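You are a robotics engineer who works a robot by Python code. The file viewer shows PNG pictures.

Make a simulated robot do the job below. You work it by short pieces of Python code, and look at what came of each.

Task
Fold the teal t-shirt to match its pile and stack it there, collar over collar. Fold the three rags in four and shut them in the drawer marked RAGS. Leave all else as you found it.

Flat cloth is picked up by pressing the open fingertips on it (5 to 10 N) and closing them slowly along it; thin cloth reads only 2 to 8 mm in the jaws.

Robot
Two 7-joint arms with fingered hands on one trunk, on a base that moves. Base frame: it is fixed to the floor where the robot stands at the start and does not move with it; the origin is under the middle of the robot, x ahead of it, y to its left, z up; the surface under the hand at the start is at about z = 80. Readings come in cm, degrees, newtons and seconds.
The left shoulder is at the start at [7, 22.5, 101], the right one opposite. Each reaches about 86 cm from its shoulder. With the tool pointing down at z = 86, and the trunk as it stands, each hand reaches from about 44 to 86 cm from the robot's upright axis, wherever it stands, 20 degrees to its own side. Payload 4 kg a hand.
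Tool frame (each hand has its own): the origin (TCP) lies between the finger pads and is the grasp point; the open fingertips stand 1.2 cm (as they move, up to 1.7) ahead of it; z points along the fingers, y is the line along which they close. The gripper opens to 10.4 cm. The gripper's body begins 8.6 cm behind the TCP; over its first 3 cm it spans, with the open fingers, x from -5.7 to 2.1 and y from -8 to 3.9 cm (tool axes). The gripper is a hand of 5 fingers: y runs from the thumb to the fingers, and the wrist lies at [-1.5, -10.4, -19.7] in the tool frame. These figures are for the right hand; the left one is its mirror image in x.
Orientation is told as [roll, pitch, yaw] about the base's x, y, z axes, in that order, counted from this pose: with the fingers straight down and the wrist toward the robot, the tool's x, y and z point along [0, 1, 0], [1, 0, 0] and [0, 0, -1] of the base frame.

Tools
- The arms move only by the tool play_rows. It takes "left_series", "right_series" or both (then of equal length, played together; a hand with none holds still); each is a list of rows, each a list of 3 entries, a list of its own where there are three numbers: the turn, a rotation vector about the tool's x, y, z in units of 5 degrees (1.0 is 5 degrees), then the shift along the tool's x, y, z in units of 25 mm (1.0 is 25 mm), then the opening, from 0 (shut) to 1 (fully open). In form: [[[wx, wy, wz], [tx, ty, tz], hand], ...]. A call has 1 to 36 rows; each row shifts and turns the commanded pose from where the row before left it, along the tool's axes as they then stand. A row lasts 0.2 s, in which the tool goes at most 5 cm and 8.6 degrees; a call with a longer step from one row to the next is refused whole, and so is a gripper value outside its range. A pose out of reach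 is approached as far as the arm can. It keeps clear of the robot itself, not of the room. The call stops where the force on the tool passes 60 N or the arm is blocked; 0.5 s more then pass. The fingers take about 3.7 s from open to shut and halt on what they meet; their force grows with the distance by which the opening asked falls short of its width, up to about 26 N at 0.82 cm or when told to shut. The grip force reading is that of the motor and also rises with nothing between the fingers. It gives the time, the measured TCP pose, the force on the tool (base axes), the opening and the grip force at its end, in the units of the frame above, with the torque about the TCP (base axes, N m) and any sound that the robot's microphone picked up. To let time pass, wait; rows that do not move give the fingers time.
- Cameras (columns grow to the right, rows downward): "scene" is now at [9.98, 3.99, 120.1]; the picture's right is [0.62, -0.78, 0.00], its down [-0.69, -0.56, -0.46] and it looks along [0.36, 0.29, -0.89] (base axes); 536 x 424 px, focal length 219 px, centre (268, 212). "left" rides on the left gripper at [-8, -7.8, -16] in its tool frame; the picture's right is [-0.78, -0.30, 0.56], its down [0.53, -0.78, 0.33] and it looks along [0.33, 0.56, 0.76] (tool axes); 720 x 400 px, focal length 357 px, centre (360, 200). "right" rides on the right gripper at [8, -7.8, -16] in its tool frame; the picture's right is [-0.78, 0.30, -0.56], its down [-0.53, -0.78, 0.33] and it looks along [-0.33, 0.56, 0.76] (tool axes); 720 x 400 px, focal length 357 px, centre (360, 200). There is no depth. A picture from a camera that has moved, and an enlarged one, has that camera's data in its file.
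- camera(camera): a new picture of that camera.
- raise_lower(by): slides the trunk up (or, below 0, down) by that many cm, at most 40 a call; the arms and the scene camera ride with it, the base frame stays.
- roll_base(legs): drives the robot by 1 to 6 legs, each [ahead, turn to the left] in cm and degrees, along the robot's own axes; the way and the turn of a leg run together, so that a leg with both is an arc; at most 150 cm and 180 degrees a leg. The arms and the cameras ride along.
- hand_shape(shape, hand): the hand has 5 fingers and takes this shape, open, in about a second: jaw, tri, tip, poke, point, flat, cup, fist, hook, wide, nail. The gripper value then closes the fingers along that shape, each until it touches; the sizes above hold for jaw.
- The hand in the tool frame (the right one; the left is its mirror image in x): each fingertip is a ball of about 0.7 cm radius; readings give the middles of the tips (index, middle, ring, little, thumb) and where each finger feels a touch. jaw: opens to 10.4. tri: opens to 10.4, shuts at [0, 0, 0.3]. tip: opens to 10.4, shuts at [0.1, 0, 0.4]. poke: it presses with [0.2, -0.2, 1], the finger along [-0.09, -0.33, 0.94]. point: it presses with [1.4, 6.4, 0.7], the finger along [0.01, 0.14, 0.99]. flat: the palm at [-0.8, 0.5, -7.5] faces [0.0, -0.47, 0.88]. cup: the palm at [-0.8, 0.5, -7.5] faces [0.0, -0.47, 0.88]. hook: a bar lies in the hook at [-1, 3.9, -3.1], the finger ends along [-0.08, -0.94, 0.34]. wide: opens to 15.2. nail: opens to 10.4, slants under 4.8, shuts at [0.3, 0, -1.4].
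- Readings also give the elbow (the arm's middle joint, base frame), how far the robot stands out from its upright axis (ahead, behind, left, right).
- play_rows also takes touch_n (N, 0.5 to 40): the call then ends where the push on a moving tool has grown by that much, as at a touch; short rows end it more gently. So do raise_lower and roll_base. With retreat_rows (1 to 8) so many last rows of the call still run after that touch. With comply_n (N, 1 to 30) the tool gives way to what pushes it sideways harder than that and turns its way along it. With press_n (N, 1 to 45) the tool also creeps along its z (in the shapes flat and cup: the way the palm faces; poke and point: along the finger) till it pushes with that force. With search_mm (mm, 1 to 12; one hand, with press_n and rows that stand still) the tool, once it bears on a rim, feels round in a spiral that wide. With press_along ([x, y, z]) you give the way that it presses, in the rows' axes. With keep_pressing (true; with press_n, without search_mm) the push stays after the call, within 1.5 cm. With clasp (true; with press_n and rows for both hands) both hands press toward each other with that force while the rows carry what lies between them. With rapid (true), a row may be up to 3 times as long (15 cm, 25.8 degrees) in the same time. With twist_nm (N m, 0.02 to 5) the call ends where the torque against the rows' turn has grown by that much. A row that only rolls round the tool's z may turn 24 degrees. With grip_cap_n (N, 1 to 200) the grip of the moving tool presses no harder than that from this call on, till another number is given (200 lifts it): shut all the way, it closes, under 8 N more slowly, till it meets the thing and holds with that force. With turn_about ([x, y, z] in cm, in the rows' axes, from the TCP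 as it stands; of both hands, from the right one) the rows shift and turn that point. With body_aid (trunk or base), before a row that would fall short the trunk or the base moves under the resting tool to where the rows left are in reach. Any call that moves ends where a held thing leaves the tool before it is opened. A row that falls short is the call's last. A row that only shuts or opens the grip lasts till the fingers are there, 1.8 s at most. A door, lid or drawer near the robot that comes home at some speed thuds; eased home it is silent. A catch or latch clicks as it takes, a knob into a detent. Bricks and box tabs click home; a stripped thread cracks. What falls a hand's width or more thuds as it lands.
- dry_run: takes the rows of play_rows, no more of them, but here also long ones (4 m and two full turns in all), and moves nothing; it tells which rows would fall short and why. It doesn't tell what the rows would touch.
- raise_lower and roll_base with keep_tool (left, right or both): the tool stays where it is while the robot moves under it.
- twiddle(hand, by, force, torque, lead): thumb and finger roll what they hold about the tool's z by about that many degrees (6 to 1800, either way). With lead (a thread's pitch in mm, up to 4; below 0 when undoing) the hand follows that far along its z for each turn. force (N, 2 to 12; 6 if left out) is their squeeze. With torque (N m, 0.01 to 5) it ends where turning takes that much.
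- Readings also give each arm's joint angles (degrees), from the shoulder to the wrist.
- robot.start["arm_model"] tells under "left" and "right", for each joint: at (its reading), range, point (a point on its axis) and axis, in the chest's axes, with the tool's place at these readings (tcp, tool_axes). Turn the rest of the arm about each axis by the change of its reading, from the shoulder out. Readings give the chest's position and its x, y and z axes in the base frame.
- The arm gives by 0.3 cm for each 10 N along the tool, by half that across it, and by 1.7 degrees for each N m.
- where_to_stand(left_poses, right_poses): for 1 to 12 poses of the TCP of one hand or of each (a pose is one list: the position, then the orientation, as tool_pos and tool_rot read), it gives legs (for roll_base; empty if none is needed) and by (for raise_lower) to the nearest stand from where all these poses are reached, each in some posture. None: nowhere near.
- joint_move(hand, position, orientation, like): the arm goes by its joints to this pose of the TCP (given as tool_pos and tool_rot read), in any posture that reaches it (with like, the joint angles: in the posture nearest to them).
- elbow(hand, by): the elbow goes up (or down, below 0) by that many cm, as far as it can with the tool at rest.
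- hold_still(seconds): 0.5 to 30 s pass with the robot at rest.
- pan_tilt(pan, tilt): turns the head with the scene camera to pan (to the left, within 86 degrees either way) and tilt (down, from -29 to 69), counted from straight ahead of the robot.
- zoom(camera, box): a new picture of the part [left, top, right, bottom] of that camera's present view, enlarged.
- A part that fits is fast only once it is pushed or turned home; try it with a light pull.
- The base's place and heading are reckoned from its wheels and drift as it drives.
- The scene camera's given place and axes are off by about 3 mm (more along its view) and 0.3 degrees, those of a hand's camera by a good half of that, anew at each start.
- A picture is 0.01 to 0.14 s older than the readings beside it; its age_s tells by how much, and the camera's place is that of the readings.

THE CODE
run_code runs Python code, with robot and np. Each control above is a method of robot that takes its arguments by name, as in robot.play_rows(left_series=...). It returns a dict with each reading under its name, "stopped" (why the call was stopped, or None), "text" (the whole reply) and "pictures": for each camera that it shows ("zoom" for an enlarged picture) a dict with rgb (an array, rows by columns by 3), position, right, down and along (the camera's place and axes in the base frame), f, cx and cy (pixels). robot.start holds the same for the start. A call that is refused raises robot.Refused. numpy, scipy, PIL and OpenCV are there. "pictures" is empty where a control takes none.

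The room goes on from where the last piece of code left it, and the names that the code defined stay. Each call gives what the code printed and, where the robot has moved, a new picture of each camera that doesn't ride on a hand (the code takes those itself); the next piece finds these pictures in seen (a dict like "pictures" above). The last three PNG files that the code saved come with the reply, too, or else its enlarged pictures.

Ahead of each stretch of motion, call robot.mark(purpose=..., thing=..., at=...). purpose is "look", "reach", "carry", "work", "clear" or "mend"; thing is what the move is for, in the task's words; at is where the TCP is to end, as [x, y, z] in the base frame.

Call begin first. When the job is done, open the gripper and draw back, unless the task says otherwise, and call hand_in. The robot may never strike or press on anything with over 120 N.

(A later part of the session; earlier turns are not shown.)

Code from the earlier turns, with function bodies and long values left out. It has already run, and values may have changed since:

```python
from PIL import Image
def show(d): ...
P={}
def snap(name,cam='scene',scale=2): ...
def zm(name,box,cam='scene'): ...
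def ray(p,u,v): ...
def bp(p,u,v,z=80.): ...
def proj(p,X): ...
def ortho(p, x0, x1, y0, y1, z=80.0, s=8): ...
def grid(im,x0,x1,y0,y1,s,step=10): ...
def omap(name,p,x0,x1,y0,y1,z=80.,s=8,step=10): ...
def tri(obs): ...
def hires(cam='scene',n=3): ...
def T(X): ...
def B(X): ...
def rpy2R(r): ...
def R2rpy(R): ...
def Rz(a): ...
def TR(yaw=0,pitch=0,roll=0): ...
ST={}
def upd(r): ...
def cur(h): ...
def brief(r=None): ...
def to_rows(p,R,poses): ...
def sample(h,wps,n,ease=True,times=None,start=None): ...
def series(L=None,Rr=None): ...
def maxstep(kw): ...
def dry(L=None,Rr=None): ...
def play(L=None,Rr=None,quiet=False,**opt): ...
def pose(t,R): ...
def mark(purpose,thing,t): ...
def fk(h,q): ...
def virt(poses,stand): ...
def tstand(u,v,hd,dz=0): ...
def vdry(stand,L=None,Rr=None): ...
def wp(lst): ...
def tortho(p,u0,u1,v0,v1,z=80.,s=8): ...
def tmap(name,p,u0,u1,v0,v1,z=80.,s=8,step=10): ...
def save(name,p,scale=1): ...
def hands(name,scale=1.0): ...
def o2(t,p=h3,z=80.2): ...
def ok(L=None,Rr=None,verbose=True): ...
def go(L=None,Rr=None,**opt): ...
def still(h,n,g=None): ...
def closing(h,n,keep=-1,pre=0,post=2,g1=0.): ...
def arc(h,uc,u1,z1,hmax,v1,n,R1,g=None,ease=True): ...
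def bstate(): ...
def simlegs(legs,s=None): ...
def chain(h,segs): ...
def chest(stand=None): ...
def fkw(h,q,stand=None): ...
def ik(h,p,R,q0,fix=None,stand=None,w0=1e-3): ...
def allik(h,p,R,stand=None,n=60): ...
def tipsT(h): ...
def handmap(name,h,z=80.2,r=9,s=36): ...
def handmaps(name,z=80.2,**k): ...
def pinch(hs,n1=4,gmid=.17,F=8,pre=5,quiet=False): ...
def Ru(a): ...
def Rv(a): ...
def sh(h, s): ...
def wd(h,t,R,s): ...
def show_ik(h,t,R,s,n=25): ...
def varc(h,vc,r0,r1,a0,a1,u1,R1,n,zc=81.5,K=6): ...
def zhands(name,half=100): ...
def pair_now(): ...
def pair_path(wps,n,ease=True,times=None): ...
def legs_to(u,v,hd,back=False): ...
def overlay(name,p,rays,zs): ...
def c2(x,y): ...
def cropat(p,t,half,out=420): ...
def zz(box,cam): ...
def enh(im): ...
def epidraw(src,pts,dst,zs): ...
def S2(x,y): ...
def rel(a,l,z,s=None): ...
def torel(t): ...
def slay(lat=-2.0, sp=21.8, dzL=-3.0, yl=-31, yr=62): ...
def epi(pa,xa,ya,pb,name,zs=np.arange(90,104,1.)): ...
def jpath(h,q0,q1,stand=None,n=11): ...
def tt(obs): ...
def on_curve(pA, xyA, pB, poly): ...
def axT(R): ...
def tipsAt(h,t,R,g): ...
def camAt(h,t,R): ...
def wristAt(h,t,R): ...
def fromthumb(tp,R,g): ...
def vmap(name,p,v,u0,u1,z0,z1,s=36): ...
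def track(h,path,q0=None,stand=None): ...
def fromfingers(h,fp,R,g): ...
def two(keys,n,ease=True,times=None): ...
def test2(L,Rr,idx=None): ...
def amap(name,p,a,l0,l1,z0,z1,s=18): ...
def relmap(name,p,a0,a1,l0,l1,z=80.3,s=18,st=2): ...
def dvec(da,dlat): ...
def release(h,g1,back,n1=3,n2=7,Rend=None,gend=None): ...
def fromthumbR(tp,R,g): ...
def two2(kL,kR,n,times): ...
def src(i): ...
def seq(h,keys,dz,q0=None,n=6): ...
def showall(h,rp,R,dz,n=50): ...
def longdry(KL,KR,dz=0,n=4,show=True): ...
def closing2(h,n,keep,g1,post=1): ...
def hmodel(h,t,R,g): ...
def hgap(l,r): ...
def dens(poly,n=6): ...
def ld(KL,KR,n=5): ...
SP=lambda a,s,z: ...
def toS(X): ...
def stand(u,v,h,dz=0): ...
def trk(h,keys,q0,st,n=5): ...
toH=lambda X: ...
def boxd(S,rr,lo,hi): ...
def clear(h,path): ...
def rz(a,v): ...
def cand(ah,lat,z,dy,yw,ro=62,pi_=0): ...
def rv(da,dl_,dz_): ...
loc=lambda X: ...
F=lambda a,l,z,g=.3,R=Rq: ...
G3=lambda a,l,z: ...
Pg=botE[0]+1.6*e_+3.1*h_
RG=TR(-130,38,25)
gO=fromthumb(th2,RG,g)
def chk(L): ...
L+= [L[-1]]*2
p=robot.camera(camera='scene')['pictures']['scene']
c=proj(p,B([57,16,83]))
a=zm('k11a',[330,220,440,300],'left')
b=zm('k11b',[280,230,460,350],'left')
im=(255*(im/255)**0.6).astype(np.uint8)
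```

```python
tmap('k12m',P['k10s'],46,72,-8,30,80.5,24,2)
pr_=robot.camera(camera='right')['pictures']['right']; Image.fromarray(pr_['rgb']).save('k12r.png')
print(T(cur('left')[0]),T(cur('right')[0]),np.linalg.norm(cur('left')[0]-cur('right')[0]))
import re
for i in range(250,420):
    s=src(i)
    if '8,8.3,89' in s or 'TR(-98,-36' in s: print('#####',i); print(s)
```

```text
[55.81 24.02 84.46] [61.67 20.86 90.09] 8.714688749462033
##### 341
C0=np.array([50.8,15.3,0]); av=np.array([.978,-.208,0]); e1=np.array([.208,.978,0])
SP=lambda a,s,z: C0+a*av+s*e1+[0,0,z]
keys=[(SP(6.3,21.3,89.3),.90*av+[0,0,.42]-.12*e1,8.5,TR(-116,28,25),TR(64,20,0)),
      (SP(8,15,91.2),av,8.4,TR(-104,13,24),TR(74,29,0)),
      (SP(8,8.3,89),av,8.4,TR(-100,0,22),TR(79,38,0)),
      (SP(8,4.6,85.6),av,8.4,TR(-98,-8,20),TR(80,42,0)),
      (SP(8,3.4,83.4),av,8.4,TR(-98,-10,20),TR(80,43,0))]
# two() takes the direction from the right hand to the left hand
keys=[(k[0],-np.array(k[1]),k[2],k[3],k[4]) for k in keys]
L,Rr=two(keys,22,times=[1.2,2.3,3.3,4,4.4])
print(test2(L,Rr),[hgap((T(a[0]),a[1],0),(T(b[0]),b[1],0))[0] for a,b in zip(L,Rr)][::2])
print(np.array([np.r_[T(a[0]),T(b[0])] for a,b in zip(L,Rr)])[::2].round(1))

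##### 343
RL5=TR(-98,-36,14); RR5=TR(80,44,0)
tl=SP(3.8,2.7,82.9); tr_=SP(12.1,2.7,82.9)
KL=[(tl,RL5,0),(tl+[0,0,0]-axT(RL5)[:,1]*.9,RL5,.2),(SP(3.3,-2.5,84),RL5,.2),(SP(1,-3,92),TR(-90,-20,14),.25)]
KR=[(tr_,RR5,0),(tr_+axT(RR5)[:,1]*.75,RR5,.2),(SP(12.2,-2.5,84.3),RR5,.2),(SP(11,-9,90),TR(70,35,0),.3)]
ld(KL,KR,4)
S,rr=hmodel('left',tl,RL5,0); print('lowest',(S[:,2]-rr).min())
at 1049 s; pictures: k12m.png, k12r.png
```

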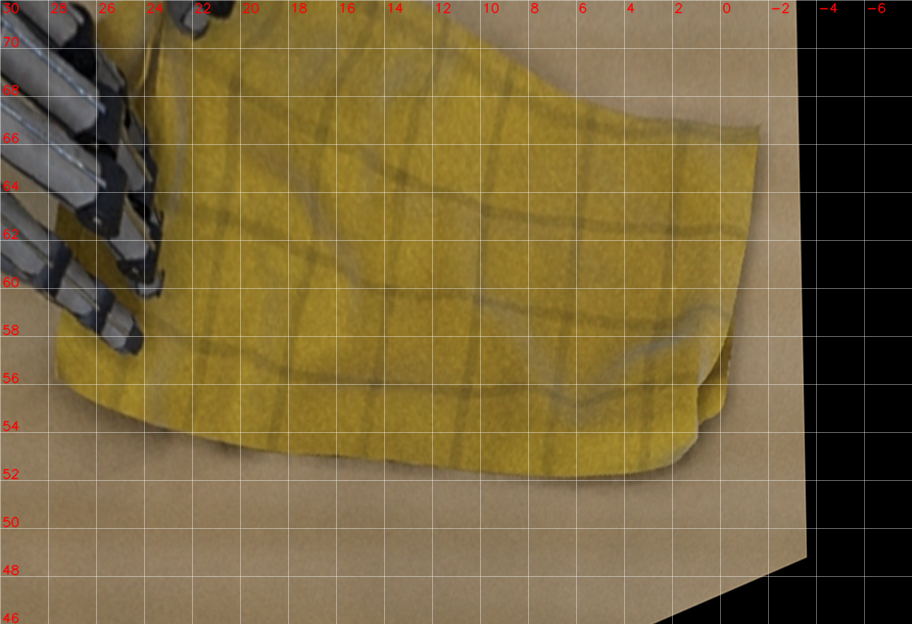

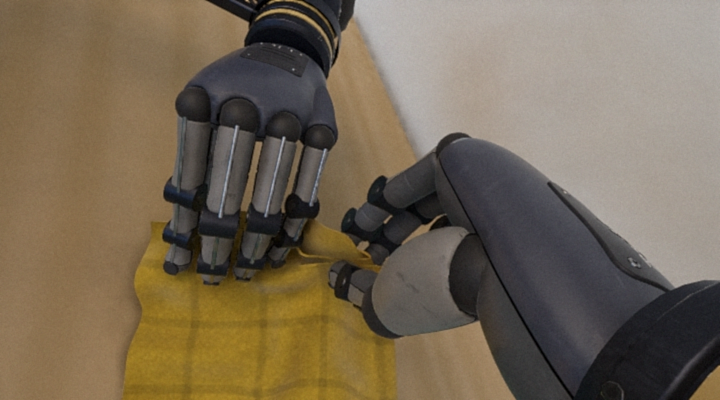

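```python
ya=np.radians(-6.5); C0=np.array([51.6,0.3,0]); av=np.array([np.cos(ya),np.sin(ya),0]); e1=np.array([-np.sin(ya),np.cos(ya),0])
print(toS(T(cur('left')[0])),toS(T(cur('right')[0])))
keys=[(SP(6.9,21.0,89.5),.90*av+[0,0,.42]-.12*e1,8.6,TR(-113,28,25),TR(67,20,0)),
      (SP(8.7,15,91.2),av,8.6,TR(-99,13,24),TR(79,29,0)),
      (SP(8.7,8.6,89),av,8.6,TR(-94.5,0,22),TR(84.5,38,0)),
      (SP(8.7,5.4,85.8),av,8.6,TR(-92.5,-8,20),TR(85.5,42,0))]
keys=[(k[0],-np.array(k[1]),k[2],k[3],k[4]) for k in keys]
L,Rr=two(keys,21,times=[1.2,2.3,3.3,4])
print(test2(L,Rr),[hgap((T(a[0]),a[1],0),(T(b[0]),b[1],0))[0] for a,b in zip(L,Rr)][::2])
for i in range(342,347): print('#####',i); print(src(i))
```

```text
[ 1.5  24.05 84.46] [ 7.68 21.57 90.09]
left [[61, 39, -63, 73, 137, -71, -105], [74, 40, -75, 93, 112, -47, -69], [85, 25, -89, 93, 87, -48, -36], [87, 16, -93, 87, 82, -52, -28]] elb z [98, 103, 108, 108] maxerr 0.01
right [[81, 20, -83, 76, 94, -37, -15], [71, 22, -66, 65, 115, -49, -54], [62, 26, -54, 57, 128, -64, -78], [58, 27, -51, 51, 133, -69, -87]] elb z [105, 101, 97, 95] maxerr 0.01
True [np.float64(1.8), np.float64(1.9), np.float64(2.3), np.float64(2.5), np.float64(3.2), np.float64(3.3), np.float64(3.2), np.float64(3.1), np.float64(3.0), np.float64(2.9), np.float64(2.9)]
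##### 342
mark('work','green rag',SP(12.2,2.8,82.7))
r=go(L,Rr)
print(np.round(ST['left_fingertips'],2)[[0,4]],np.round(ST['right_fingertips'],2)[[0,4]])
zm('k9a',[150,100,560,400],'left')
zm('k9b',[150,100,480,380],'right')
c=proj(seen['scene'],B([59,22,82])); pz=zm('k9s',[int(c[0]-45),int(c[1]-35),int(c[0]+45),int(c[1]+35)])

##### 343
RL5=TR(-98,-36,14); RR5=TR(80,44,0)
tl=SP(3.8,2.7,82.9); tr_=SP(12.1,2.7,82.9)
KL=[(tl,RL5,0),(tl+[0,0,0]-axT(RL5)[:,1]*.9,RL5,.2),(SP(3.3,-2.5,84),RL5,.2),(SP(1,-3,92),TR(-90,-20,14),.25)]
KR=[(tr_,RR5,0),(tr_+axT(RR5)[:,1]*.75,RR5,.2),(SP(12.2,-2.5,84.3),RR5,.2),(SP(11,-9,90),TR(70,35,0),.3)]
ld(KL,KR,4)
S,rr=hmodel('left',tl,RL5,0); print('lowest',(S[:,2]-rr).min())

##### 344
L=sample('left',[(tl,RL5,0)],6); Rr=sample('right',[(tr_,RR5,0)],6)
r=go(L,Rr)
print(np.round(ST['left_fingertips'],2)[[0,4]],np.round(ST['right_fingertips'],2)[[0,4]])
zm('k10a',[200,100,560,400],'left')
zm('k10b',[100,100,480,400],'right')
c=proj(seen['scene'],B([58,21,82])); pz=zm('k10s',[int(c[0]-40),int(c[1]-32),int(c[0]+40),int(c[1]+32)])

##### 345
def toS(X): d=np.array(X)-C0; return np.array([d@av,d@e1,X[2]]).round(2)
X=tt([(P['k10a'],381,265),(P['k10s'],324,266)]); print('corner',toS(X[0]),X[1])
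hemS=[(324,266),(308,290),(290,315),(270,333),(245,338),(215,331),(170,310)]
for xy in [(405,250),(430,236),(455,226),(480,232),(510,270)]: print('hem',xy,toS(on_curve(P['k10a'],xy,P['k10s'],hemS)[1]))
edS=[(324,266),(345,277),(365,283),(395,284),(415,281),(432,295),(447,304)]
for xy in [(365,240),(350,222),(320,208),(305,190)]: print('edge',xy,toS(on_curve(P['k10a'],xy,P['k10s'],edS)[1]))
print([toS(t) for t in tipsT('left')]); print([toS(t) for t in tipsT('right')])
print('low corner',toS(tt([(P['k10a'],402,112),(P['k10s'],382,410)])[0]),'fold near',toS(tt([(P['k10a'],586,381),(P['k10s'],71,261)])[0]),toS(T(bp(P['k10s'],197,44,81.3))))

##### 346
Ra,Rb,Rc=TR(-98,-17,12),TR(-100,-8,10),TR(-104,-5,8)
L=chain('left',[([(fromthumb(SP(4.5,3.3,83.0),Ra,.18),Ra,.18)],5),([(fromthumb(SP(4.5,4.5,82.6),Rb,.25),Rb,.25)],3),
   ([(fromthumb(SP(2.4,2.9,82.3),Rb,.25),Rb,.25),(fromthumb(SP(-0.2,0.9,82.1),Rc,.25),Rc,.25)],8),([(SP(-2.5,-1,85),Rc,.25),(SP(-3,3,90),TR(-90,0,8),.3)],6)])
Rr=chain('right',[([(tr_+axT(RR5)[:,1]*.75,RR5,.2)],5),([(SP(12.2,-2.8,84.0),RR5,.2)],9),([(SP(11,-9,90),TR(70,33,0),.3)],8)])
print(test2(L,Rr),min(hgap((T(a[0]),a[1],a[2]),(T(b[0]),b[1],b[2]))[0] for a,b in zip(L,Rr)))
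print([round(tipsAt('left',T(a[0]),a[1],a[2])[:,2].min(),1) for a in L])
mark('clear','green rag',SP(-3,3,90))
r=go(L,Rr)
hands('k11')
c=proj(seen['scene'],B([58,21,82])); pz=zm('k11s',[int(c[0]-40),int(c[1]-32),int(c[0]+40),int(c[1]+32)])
at 1049 s; pictures: scene
```

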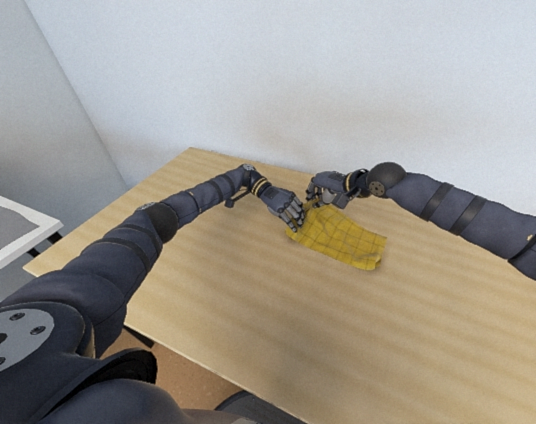

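```python
mark('work','yellow rag',SP(13,3.2,82.9))
r=go(L,Rr)
print(np.round(ST['left_fingertips'],2)[[0,4]],np.round(ST['right_fingertips'],2)[[0,4]])
zm('m1a',[150,100,560,400],'left')
zm('m1b',[100,100,480,400],'right')
c=proj(seen['scene'],B([59,8,82])); pz=zm('m1s',[int(c[0]-48),int(c[1]-38),int(c[0]+48),int(c[1]+38)])
```

```text
t 1053.7 stopped None base [-3.6, 10.55, 22.8] chest z 110.65
  left T [56.72  5.15 85.79] rot [ 20.1   7.7 -92.3] F [0.7, 1.9, -1.4] w 0.0 ff 16.6 elb [ 39.  41. 109.] q [88, 15, -96, 87, 83, -50, -28]
  right T [65.1   4.06 85.82] rot [  0.4 -42.   85.1] F [-0.9, 0.4, 1.0] w 0.33 ff 17.7 elb [ 35. -24.  96.] q [58, 27, -53, 51, 135, -69, -88]
  > left joints allow a turn about the tool's z of: [100.0, -180.0]
  > right joints allow a turn about the tool's z of: [50.0, -30.0]
[[-0.86  0.12  0.39]
 [ 0.   -0.88  0.44]] [[ 0.7   1.11  0.37]
 [ 0.29 -0.47  0.11]]
at 1054 s; pictures: scene, m1a.png, m1b.png, m1s.png
```

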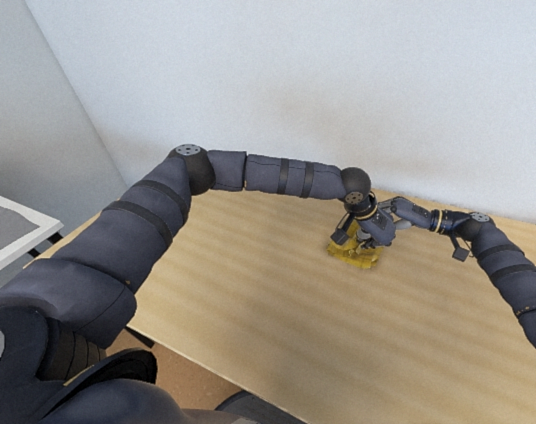

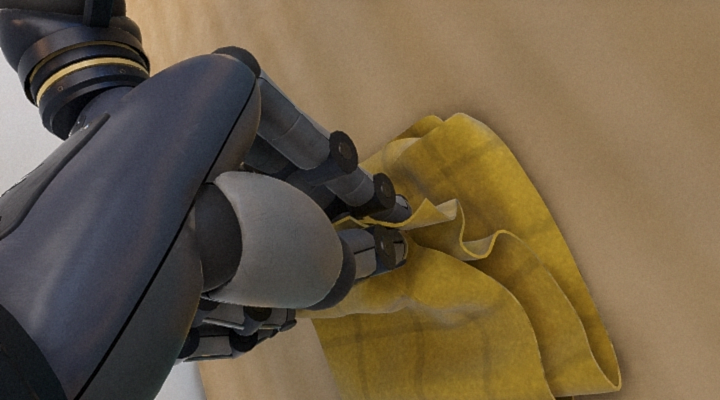

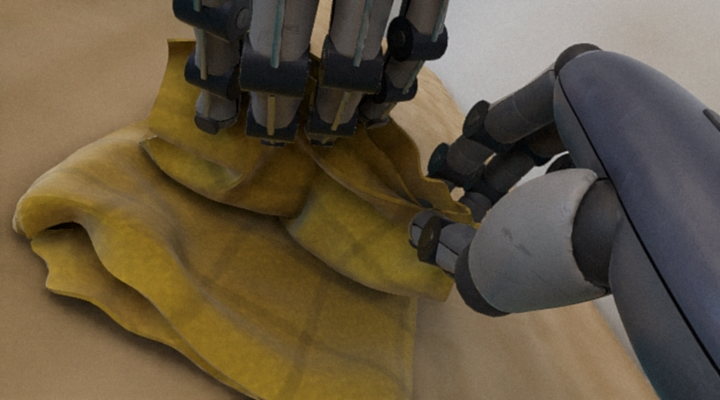

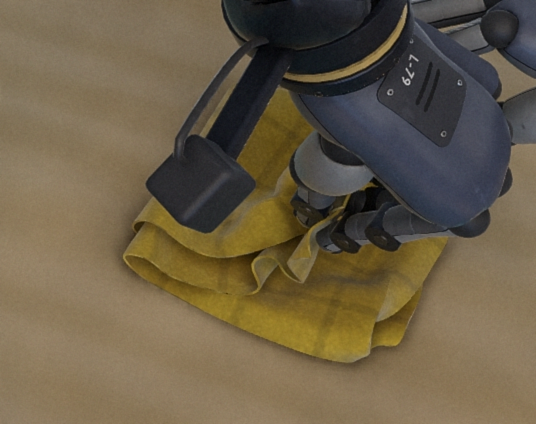

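```python
tmap('m1m',P['m1s'],46,72,-6,22,80.8,28,2)
X=tt([(P['m1a'],427,199),(P['m1s'],323,229)]); print('corner',toS(X[0]),X[1])
X=tt([(P['m1a'],456,199),(P['m1s'],303,281)]); print('pt2',toS(X[0]),X[1])
X=tt([(P['m1a'],427,199),(P['m1b'],168,39)]); print('corner b',toS(X[0]),X[1])
X=tt([(P['m1a'],456,199),(P['m1b'],148,124)]); print('pt2 b',toS(X[0]),X[1])
X=tt([(P['m1a'],620,383),(P['m1s'],124,255)]); print('fold',toS(X[0]),X[1])
print([toS(t) for t in tipsT('left')]); print([toS(t) for t in tipsT('right')])
```

```text
corner [ 0.14  6.59 88.66] [array([-19.1,   1.4]), array([-8.8,  9.5])]
pt2 [ 1.74  6.05 84.01] [array([3.2, 0.1]), array([ 2. , -1.8])]
corner b [ 1.28  5.92 86.  ] [array([ 4.9, -5.5]), array([8.7, 0.1])]
pt2 b [ 2.23  5.61 83.06] [array([ 4.5, -5.5]), array([ 9.7, -0.3])]
fold [ 1.67 14.13 80.3 ] [array([0.3, 4.7]), array([1.9, 2.4])]
[array([ 3.87,  5.32, 85.12]), array([ 5.75,  5.4 , 85.68]), array([ 7.22,  5.51, 86.64]), array([ 8.21,  5.15, 88.36]), array([ 4.62,  6.33, 85.5 ])]
[array([12.26,  6.32, 86.29]), array([14.15,  6.21, 86.09]), array([15.66,  5.51, 85.88]), array([17.12,  4.99, 87.08]), array([12.71,  4.98, 85.43])]
at 1054 s; pictures: m1m.png
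```

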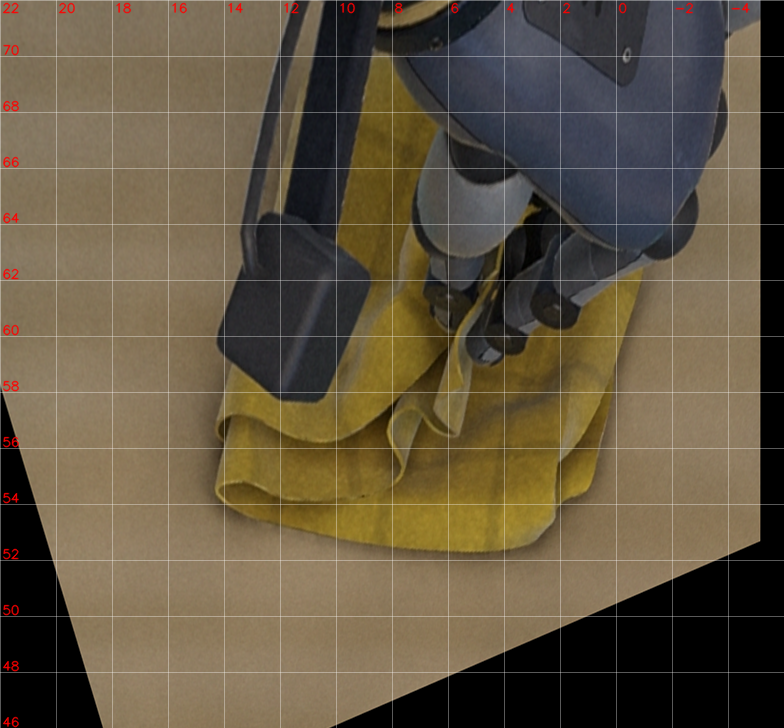

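```python
RL5=TR(-92.5,-36,14); RR5=TR(85.5,44,0)
tl=SP(3.6,3.1,82.9); tr_=SP(12.8,3.1,82.9)
L=sample('left',[(SP(3.9,3.6,84.3),TR(-92.5,-22,17),0),(tl,RL5,0)],9); Rr=sample('right',[(SP(12.9,3.6,84.3),TR(85.5,43,0),0),(tr_,RR5,0)],9)
print(test2(L,Rr),min(hgap((T(a[0]),a[1],0),(T(b[0]),b[1],0))[0] for a,b in zip(L,Rr)))
r=go(L,Rr)
print(np.round(ST['left_fingertips'],2)[[0,4]],np.round(ST['right_fingertips'],2)[[0,4]])
zm('m2a',[200,100,560,400],'left')
zm('m2b',[100,100,480,400],'right')
c=proj(seen['scene'],B([58,7,82])); pz=zm('m2s',[int(c[0]-40),int(c[1]-32),int(c[0]+40),int(c[1]+32)])
```

```text
left [[90, 8, -98, 82, 84, -56, -26], [91, 2, -100, 75, 85, -63, -26], [91, -5, -102, 68, 87, -69, -27], [91, -8, -104, 64, 87, -72, -28]] elb z [110, 110, 111, 110] maxerr 0.0
right [[58, 28, -52, 50, 135, -70, -90], [57, 28, -52, 49, 136, -71, -91], [56, 27, -51, 47, 136, -72, -93], [56, 27, -51, 46, 137, -73, -94]] elb z [95, 95, 94, 94] maxerr 0.0
True 2.8
t 1056.0 stopped None base [-3.6, 10.55, 22.8] chest z 110.19
  left T [55.7   3.   82.93] rot [ 13.9  36.1 -92.6] F [3.7, 3.5, -2.1] w 0.0 ff 17.2 elb [ 40.  28. 109.] q [89, -8, -98, 63, 83, -76, -29]
  right T [64.58  1.96 82.91] rot [ -0.3 -44.3  86. ] F [-2.5, 0.3, 1.3] w 0.32 ff 18.1 elb [ 34. -24.  94.] q [56, 27, -51, 46, 137, -73, -94]
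  > left joints allow a turn about the tool's z of: [30.0, -110.0]
  > right joints allow a turn about the tool's z of: [60.0, -20.0]
[[-0.86  0.12  0.39]
 [ 0.08 -0.9   0.36]] [[ 0.82  1.08  0.36]
 [ 0.4  -0.38  0.12]]
at 1056 s; pictures: scene, m2a.png, m2b.png, m2s.png
```

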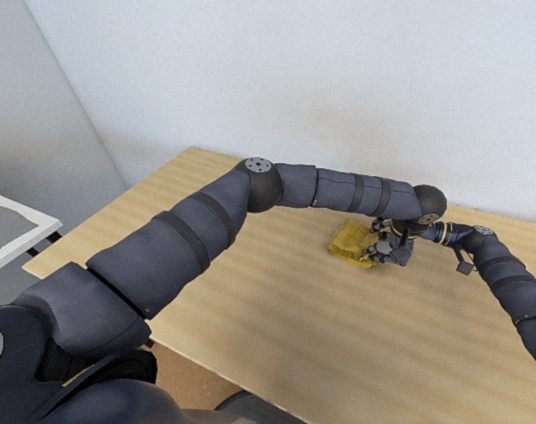

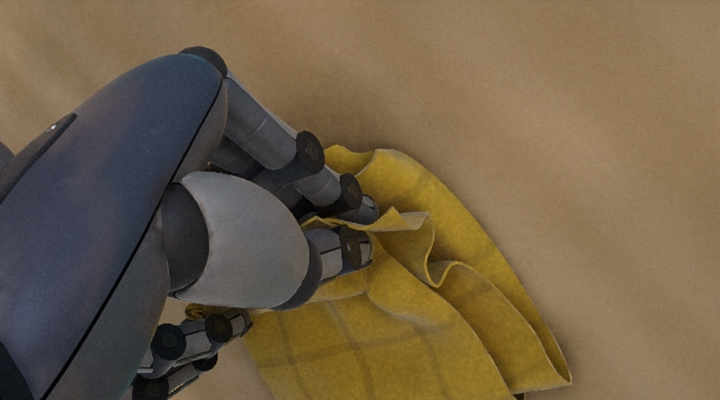

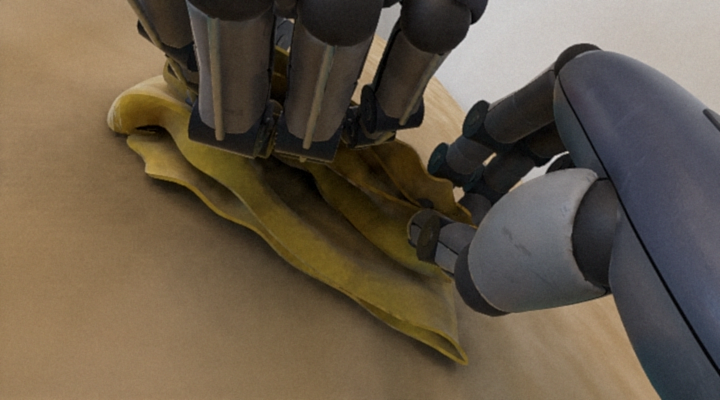

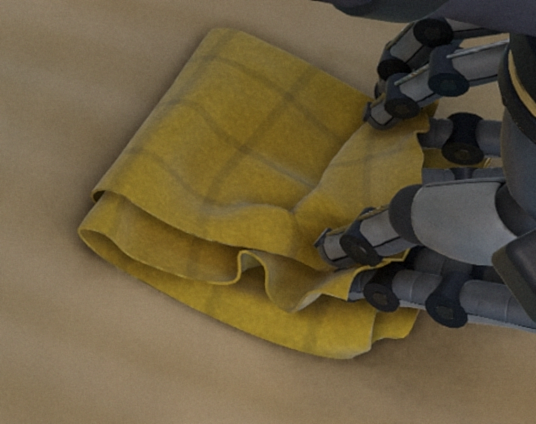

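```python
A_,S_=P['m2a'],P['m2s']
for nm,a,b in [('corner',(393,207),(322,294)),('pt2',(428,212),(290,312)),('wave top',(432,283),(250,251)),('fold in',(571,381),(80,228)),('low corner',(375,150),(372,345))]:
    X=tt([(A_,*a),(S_,*b)]); print(nm,toS(X[0]),np.round(X[1],0).tolist())
print([toS(t) for t in tipsT('left')]); print([toS(t) for t in tipsT('right')])
tmap('m2m',S_,46,72,-6,22,81,28,2)
zm('m2a2',[340,190,480,330],'left')
c=proj(seen['scene'],B([55,4,82])); pz=zm('m2s2',[int(c[0]-18),int(c[1]-14),int(c[0]+18),int(c[1]+14)])
```

```text
corner [ 2.97  4.33 80.89] [[-1.0, 5.0], [1.0, 5.0]]
pt2 [ 1.85  5.3  80.53] [[-0.0, 2.0], [0.0, 2.0]]
wave top [ 3.16  7.6  81.67] [[-0.0, 1.0], [0.0, 1.0]]
fold in [ 1.44 14.22 80.78] [[-1.0, 1.0], [-0.0, 1.0]]
low corner [ 2.22  1.93 80.13] [[-0.0, 3.0], [2.0, 3.0]]
[array([ 3.01,  3.35, 82.39]), array([ 4.95,  3.28, 82.68]), array([ 6.53,  3.03, 83.4 ]), array([ 7.76,  1.98, 84.61]), array([ 3.86,  4.08, 83.19])]
[array([11.85,  4.11, 83.4 ]), array([13.86,  4.06, 83.23]), array([15.37,  3.37, 83.  ]), array([16.83,  2.82, 84.19]), array([12.32,  2.91, 82.56])]
at 1056 s; pictures: m2m.png, m2a2.png, m2s2.png
```

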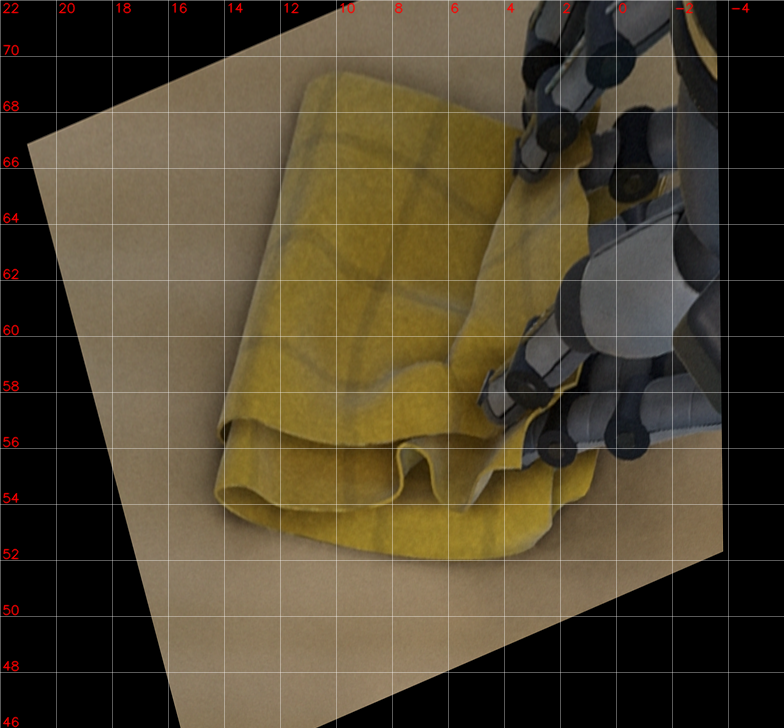

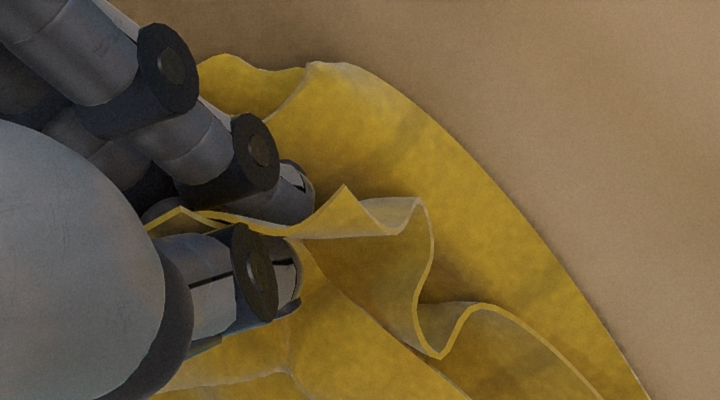

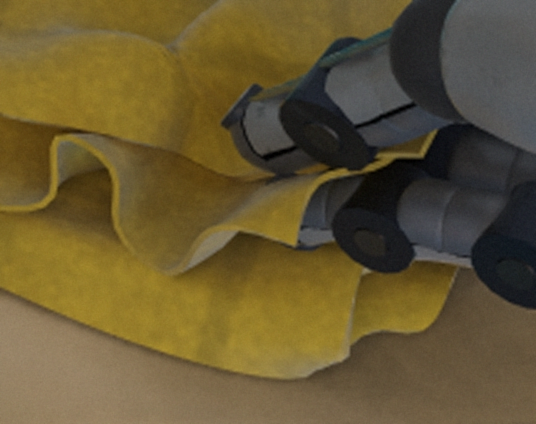

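```python
Ra,Rb,Rc=TR(-92.5,-18,12),TR(-96,-5,10),TR(-102,0,8)
L=chain('left',[([(fromthumb(SP(4.0,4.0,83.1),Ra,.18),Ra,.18)],5),([(fromthumb(SP(3.6,5.2,82.5),Rb,.25),Rb,.25)],3),
   ([(fromthumb(SP(2.2,3.3,82.25),Rb,.25),Rb,.25),(fromthumb(SP(0.2,0.6,82.1),Rc,.25),Rc,.25)],8),([(SP(-1.8,-1.5,85),Rc,.25),(SP(-2,4,90),TR(-90,0,8),.3)],7)])
Rr=chain('right',[([(tr_+axT(RR5)[:,1]*.75,RR5,.2)],5),([(SP(12.9,-2.6,84.2),RR5,.2)],9),([(SP(11.5,-4,90),TR(76,30,0),.3)],9)])
print(test2(L,Rr),min(hgap((T(a[0]),a[1],a[2]),(T(b[0]),b[1],b[2]))[0] for a,b in zip(L,Rr)))
print([round(tipsAt('left',T(a[0]),a[1],a[2])[:,2].min(),1) for a in L])
print([round(tipsAt('right',T(a[0]),a[1],a[2])[:,2].min(),1) for a in Rr])
assert min(hgap((T(a[0]),a[1],a[2]),(T(b[0]),b[1],b[2]))[0] for a,b in zip(L,Rr))>1
mark('clear','yellow rag',SP(-2,4,90))
r=go(L,Rr)
hands('m3')
c=proj(seen['scene'],B([58,7,82])); pz=zm('m3s',[int(c[0]-40),int(c[1]-32),int(c[0]+40),int(c[1]+32)])
```

```text
left [[83, 5, -90, 74, 86, -62, -32], [78, 9, -87, 79, 89, -56, -36], [78, 10, -84, 84, 92, -57, -36], [84, 20, -83, 96, 88, -58, -20]] elb z [106, 103, 103, 106] maxerr 0.0
right [[56, 28, -51, 48, 137, -72, -93], [56, 31, -50, 47, 138, -77, -94], [57, 40, -52, 61, 134, -68, -83], [61, 47, -56, 75, 127, -60, -68]] elb z [94, 95, 96, 99] maxerr 0.0
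True 2.6
[np.float64(82.0), np.float64(81.9), np.float64(81.9), np.float64(81.8), np.float64(81.8), np.float64(81.9), np.float64(81.9), np.float64(81.9), np.float64(81.8), np.float64(81.7), np.float64(81.7), np.float64(81.7), np.float64(81.8), np.float64(81.8), np.float64(81.9), np.float64(81.9), np.float64(83.2), np.float64(84.5), np.float64(85.6), np.float64(86.7), np.float64(87.7), np.float64(88.7), np.float64(89.6)]
[np.float64(82.1), np.float64(82.1), np.float64(82.0), np.float64(82.0), np.float64(82.0), np.float64(82.0), np.float64(82.1), np.float64(82.2), np.float64(82.3), np.float64(82.4), np.float64(82.5), np.float64(82.6), np.float64(82.7), np.float64(82.7), np.float64(83.4), np.float64(84.0), np.float64(84.7), np.float64(85.3), np.float64(86.0), np.float64(86.6), np.float64(87.3), np.float64(87.9), np.float64(88.6)]
t 1061.0 stopped None base [-3.6, 10.55, 22.8] chest z 110.58
  left T [49.83  4.44 89.92] rot [  8.    0.  -89.9] F [-0.7, -1.2, -1.9] w 3.21 ff 0.1 elb [ 38.  44. 106.] q [81, 20, -80, 97, 86, -60, -19]
  right T [62.66 -4.85 90.02] rot [  0.1 -29.9  75.8] F [0.8, 0.8, 0.4] w 3.13 ff 0.1 elb [ 30. -33. 100.] q [60, 46, -55, 74, 126, -60, -68]
  > left joints allow a turn about the tool's z of: [150.0, -180.0]
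  > right joints allow a turn about the tool's z of: [40.0, -110.0]
at 1061 s; pictures: scene, m3.png, m3s.png
```

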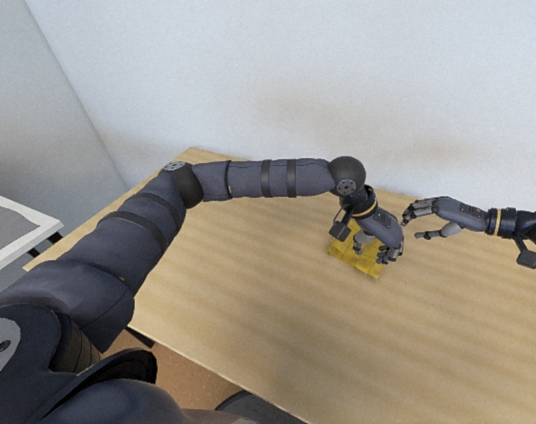

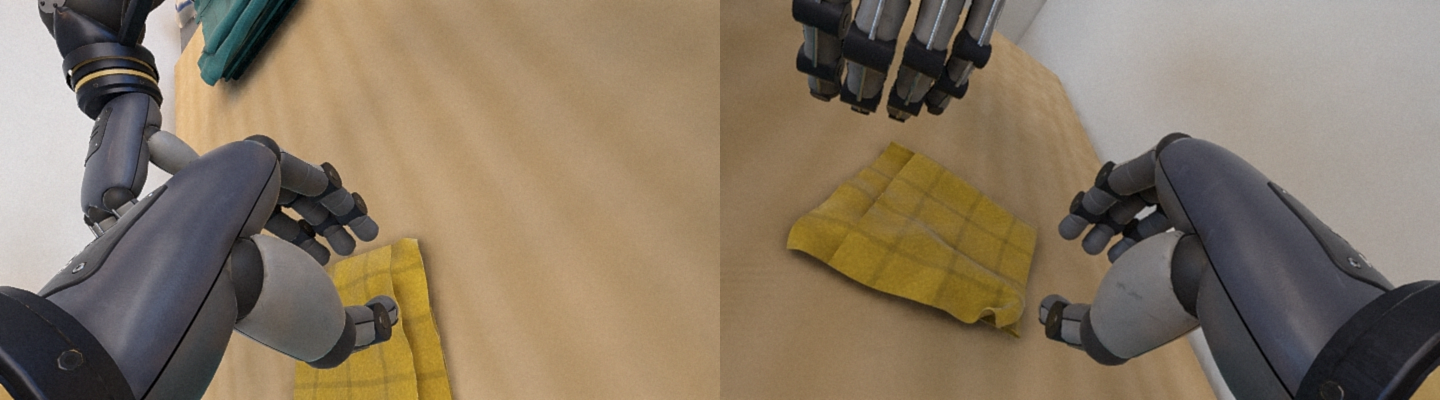

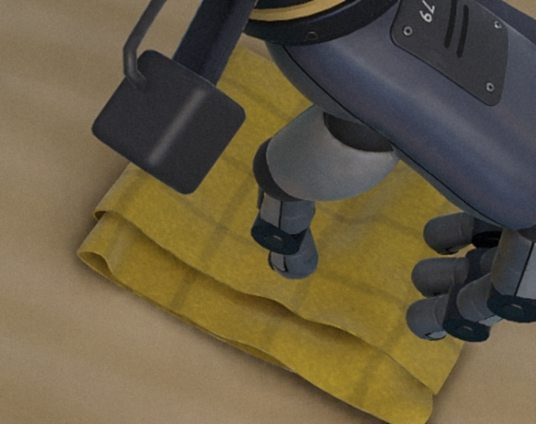

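```python
b=zm('m3b',[40,120,340,360],'right')
c=proj(seen['scene'],B([58,5,81])); pz=zm('m3s',[int(c[0]-42),int(c[1]-33),int(c[0]+42),int(c[1]+33)])
a=tmap('tmp',b,46,72,-8,18,81,24,2); b2=tmap('tmp',pz,46,72,-8,18,81,24,2)
Image.fromarray(np.hstack([a,b2])).save('m3m.png')
```

```text
at 1061 s; pictures: m3s.png, tmp.png, m3m.png
```

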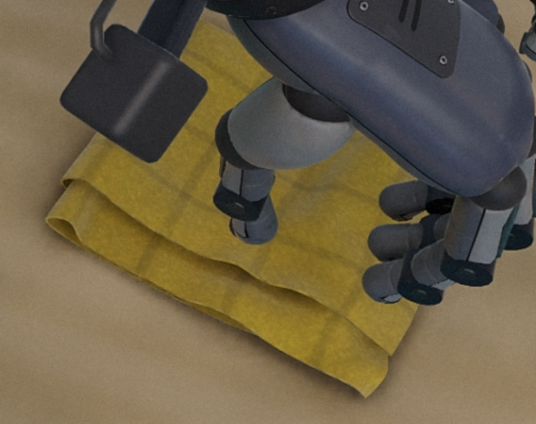

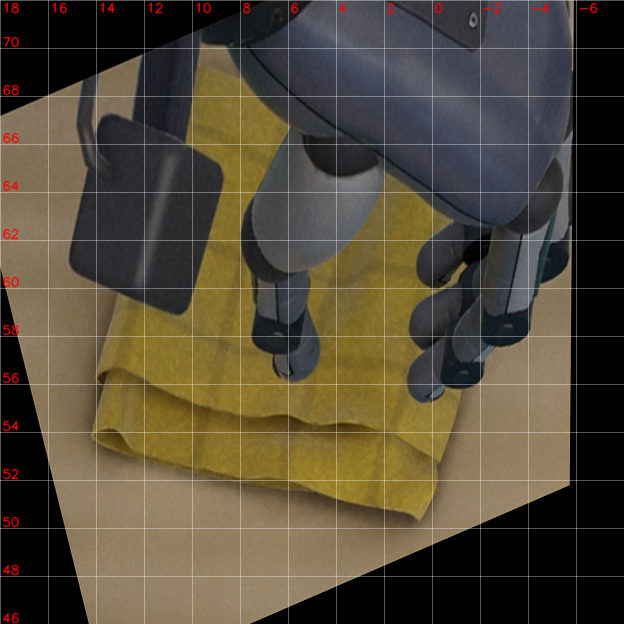

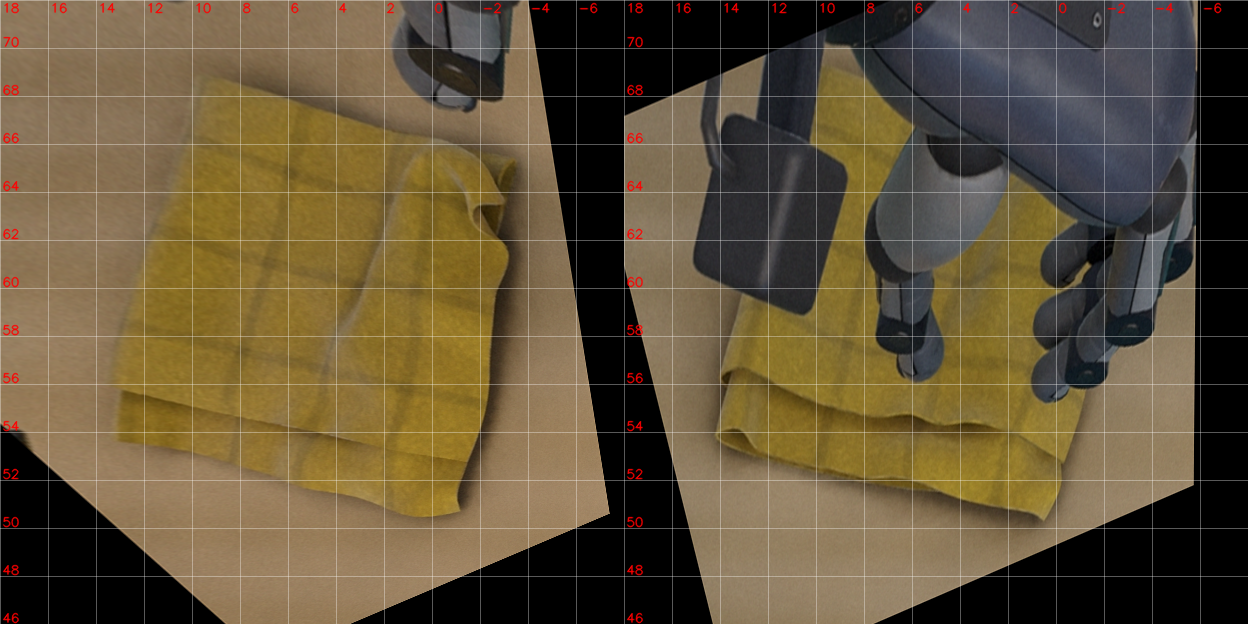

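```python
K0=np.array([56.2,13.4,0]); K1=np.array([68.9,10.0,0]); ca=(K1-K0)/np.linalg.norm(K1-K0); cn=np.array([-ca[1],ca[0],0]); cyaw=np.degrees(np.arctan2(ca[1],ca[0])); print(cyaw,np.linalg.norm(K1-K0))
RLp=TR(cyaw-90,5,13); RRp=TR(cyaw+87,-2.2,0)
gl=K0+2.0*ca-0.7*cn+[0,0,82.5]; gr=K1-2.3*ca-0.7*cn+[0,0,82.4]
print(gl,gr,hgap((gl,RLp,.46),(gr,RRp,.46)),hgap((gl,RLp,0),(gr,RRp,0)))
print(tipsAt('left',gl,RLp,.46).round(1),tipsAt('right',gr,RRp,.46).round(1))
L=sample('left',[((54.3,9.5,89.3),TR(-98,3,11),.4),(gl+[0,0,3.8],RLp,.46)],12)
Rr=sample('right',[((65,3,89.6),TR(74,13,0),.38),(gr+[0,0,3.8],RRp,.46)],12)
print(test2(L,Rr),min(hgap((T(a[0]),a[1],a[2]),(T(b[0]),b[1],b[2]))[0] for a,b in zip(L,Rr)))
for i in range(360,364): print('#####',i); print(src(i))
```

```text
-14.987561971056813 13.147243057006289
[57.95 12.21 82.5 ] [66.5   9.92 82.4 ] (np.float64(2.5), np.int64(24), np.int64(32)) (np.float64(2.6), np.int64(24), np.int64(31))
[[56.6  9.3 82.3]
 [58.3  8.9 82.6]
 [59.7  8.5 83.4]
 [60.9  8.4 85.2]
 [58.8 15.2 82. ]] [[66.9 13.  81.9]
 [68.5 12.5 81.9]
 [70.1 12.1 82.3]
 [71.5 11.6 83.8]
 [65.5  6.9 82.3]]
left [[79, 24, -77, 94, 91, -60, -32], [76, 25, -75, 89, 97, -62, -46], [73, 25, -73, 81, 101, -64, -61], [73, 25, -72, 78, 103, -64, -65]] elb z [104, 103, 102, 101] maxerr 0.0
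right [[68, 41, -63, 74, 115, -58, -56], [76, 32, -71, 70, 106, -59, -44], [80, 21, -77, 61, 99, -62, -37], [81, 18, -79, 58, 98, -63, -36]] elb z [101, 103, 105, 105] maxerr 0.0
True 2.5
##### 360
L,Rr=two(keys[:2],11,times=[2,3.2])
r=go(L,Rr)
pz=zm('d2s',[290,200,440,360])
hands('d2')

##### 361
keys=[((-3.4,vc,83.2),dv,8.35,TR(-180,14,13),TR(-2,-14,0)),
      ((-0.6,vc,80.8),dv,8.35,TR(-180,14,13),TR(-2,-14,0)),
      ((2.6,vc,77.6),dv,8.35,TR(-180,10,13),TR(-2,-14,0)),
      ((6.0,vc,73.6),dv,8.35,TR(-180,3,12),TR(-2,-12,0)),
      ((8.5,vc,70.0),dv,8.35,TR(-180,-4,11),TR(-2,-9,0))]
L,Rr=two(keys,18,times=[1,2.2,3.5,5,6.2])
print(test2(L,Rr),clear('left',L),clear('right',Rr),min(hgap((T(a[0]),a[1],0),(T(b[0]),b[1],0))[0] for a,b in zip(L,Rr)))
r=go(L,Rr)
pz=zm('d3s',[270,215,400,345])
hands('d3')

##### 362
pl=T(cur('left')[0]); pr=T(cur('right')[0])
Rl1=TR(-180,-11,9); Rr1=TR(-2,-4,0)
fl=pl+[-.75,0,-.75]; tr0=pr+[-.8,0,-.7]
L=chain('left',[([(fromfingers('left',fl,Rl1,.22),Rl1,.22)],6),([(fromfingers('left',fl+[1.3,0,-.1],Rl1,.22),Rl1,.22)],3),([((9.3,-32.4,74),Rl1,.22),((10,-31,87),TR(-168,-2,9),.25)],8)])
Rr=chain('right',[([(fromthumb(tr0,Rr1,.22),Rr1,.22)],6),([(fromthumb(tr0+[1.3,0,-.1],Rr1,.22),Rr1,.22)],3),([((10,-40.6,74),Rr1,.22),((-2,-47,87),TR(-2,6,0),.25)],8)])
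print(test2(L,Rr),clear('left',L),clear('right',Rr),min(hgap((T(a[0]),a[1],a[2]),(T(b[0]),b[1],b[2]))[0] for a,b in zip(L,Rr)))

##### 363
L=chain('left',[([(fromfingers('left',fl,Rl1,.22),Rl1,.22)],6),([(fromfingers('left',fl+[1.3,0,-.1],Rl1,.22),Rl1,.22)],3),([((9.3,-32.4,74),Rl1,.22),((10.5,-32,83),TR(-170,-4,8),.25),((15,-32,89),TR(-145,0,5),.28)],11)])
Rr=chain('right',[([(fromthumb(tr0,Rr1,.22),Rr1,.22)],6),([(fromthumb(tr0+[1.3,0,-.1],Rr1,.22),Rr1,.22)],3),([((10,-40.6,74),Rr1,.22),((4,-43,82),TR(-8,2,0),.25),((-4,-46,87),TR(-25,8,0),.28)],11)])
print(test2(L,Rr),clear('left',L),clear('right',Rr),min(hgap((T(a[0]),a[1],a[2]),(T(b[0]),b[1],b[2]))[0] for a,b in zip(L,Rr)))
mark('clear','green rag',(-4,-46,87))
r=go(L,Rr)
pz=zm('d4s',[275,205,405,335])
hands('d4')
at 1061 s; pictures: scene
```

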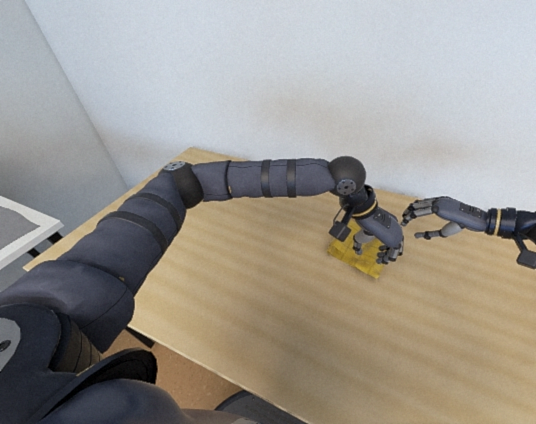

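```python
mark('reach','yellow rag',gr)
r=go(L,Rr)
a=handmap(None,'left',81.2,r=10,s=30); b=handmap(None,'right',81.2,r=10,s=30)
Image.fromarray(np.hstack([a,b])).save('m4m.png')
hands('m4')
c=proj(seen['scene'],B([60,9,82])); pz=zm('m4s',[int(c[0]-40),int(c[1]-32),int(c[0]+40),int(c[1]+32)])
print(tipsT('left').round(1),tipsT('right').round(1))
```

```text
t 1063.6 stopped None base [-3.6, 10.55, 22.8] chest z 110.65
  left T [57.9  12.26 86.31] rot [  12.8   -4.7 -105.2] F [0.5, 0.0, 0.7] w 4.69 ff 0.1 elb [ 36.  47. 102.] q [72, 24, -72, 78, 102, -65, -65]
  right T [66.56  9.95 86.18] rot [ 0.   2.2 72. ] F [0.4, -0.3, -0.6] w 4.64 ff 0.1 elb [ 40. -18. 106.] q [81, 18, -80, 58, 98, -62, -36]
  > left joints allow a turn about the tool's z of: [120.0, -210.0]
  > right joints allow a turn about the tool's z of: [100.0, -30.0]
[[56.6  9.5 86. ]
 [58.2  9.  86.4]
 [59.7  8.6 87.1]
 [60.8  8.3 88.7]
 [58.8 15.2 85.8]] [[66.9 13.  85.7]
 [68.6 12.4 85.7]
 [70.2 12.  86.1]
 [71.6 11.8 87.2]
 [65.7  7.1 86. ]]
at 1064 s; pictures: scene, m4m.png, m4.png, m4s.png
```

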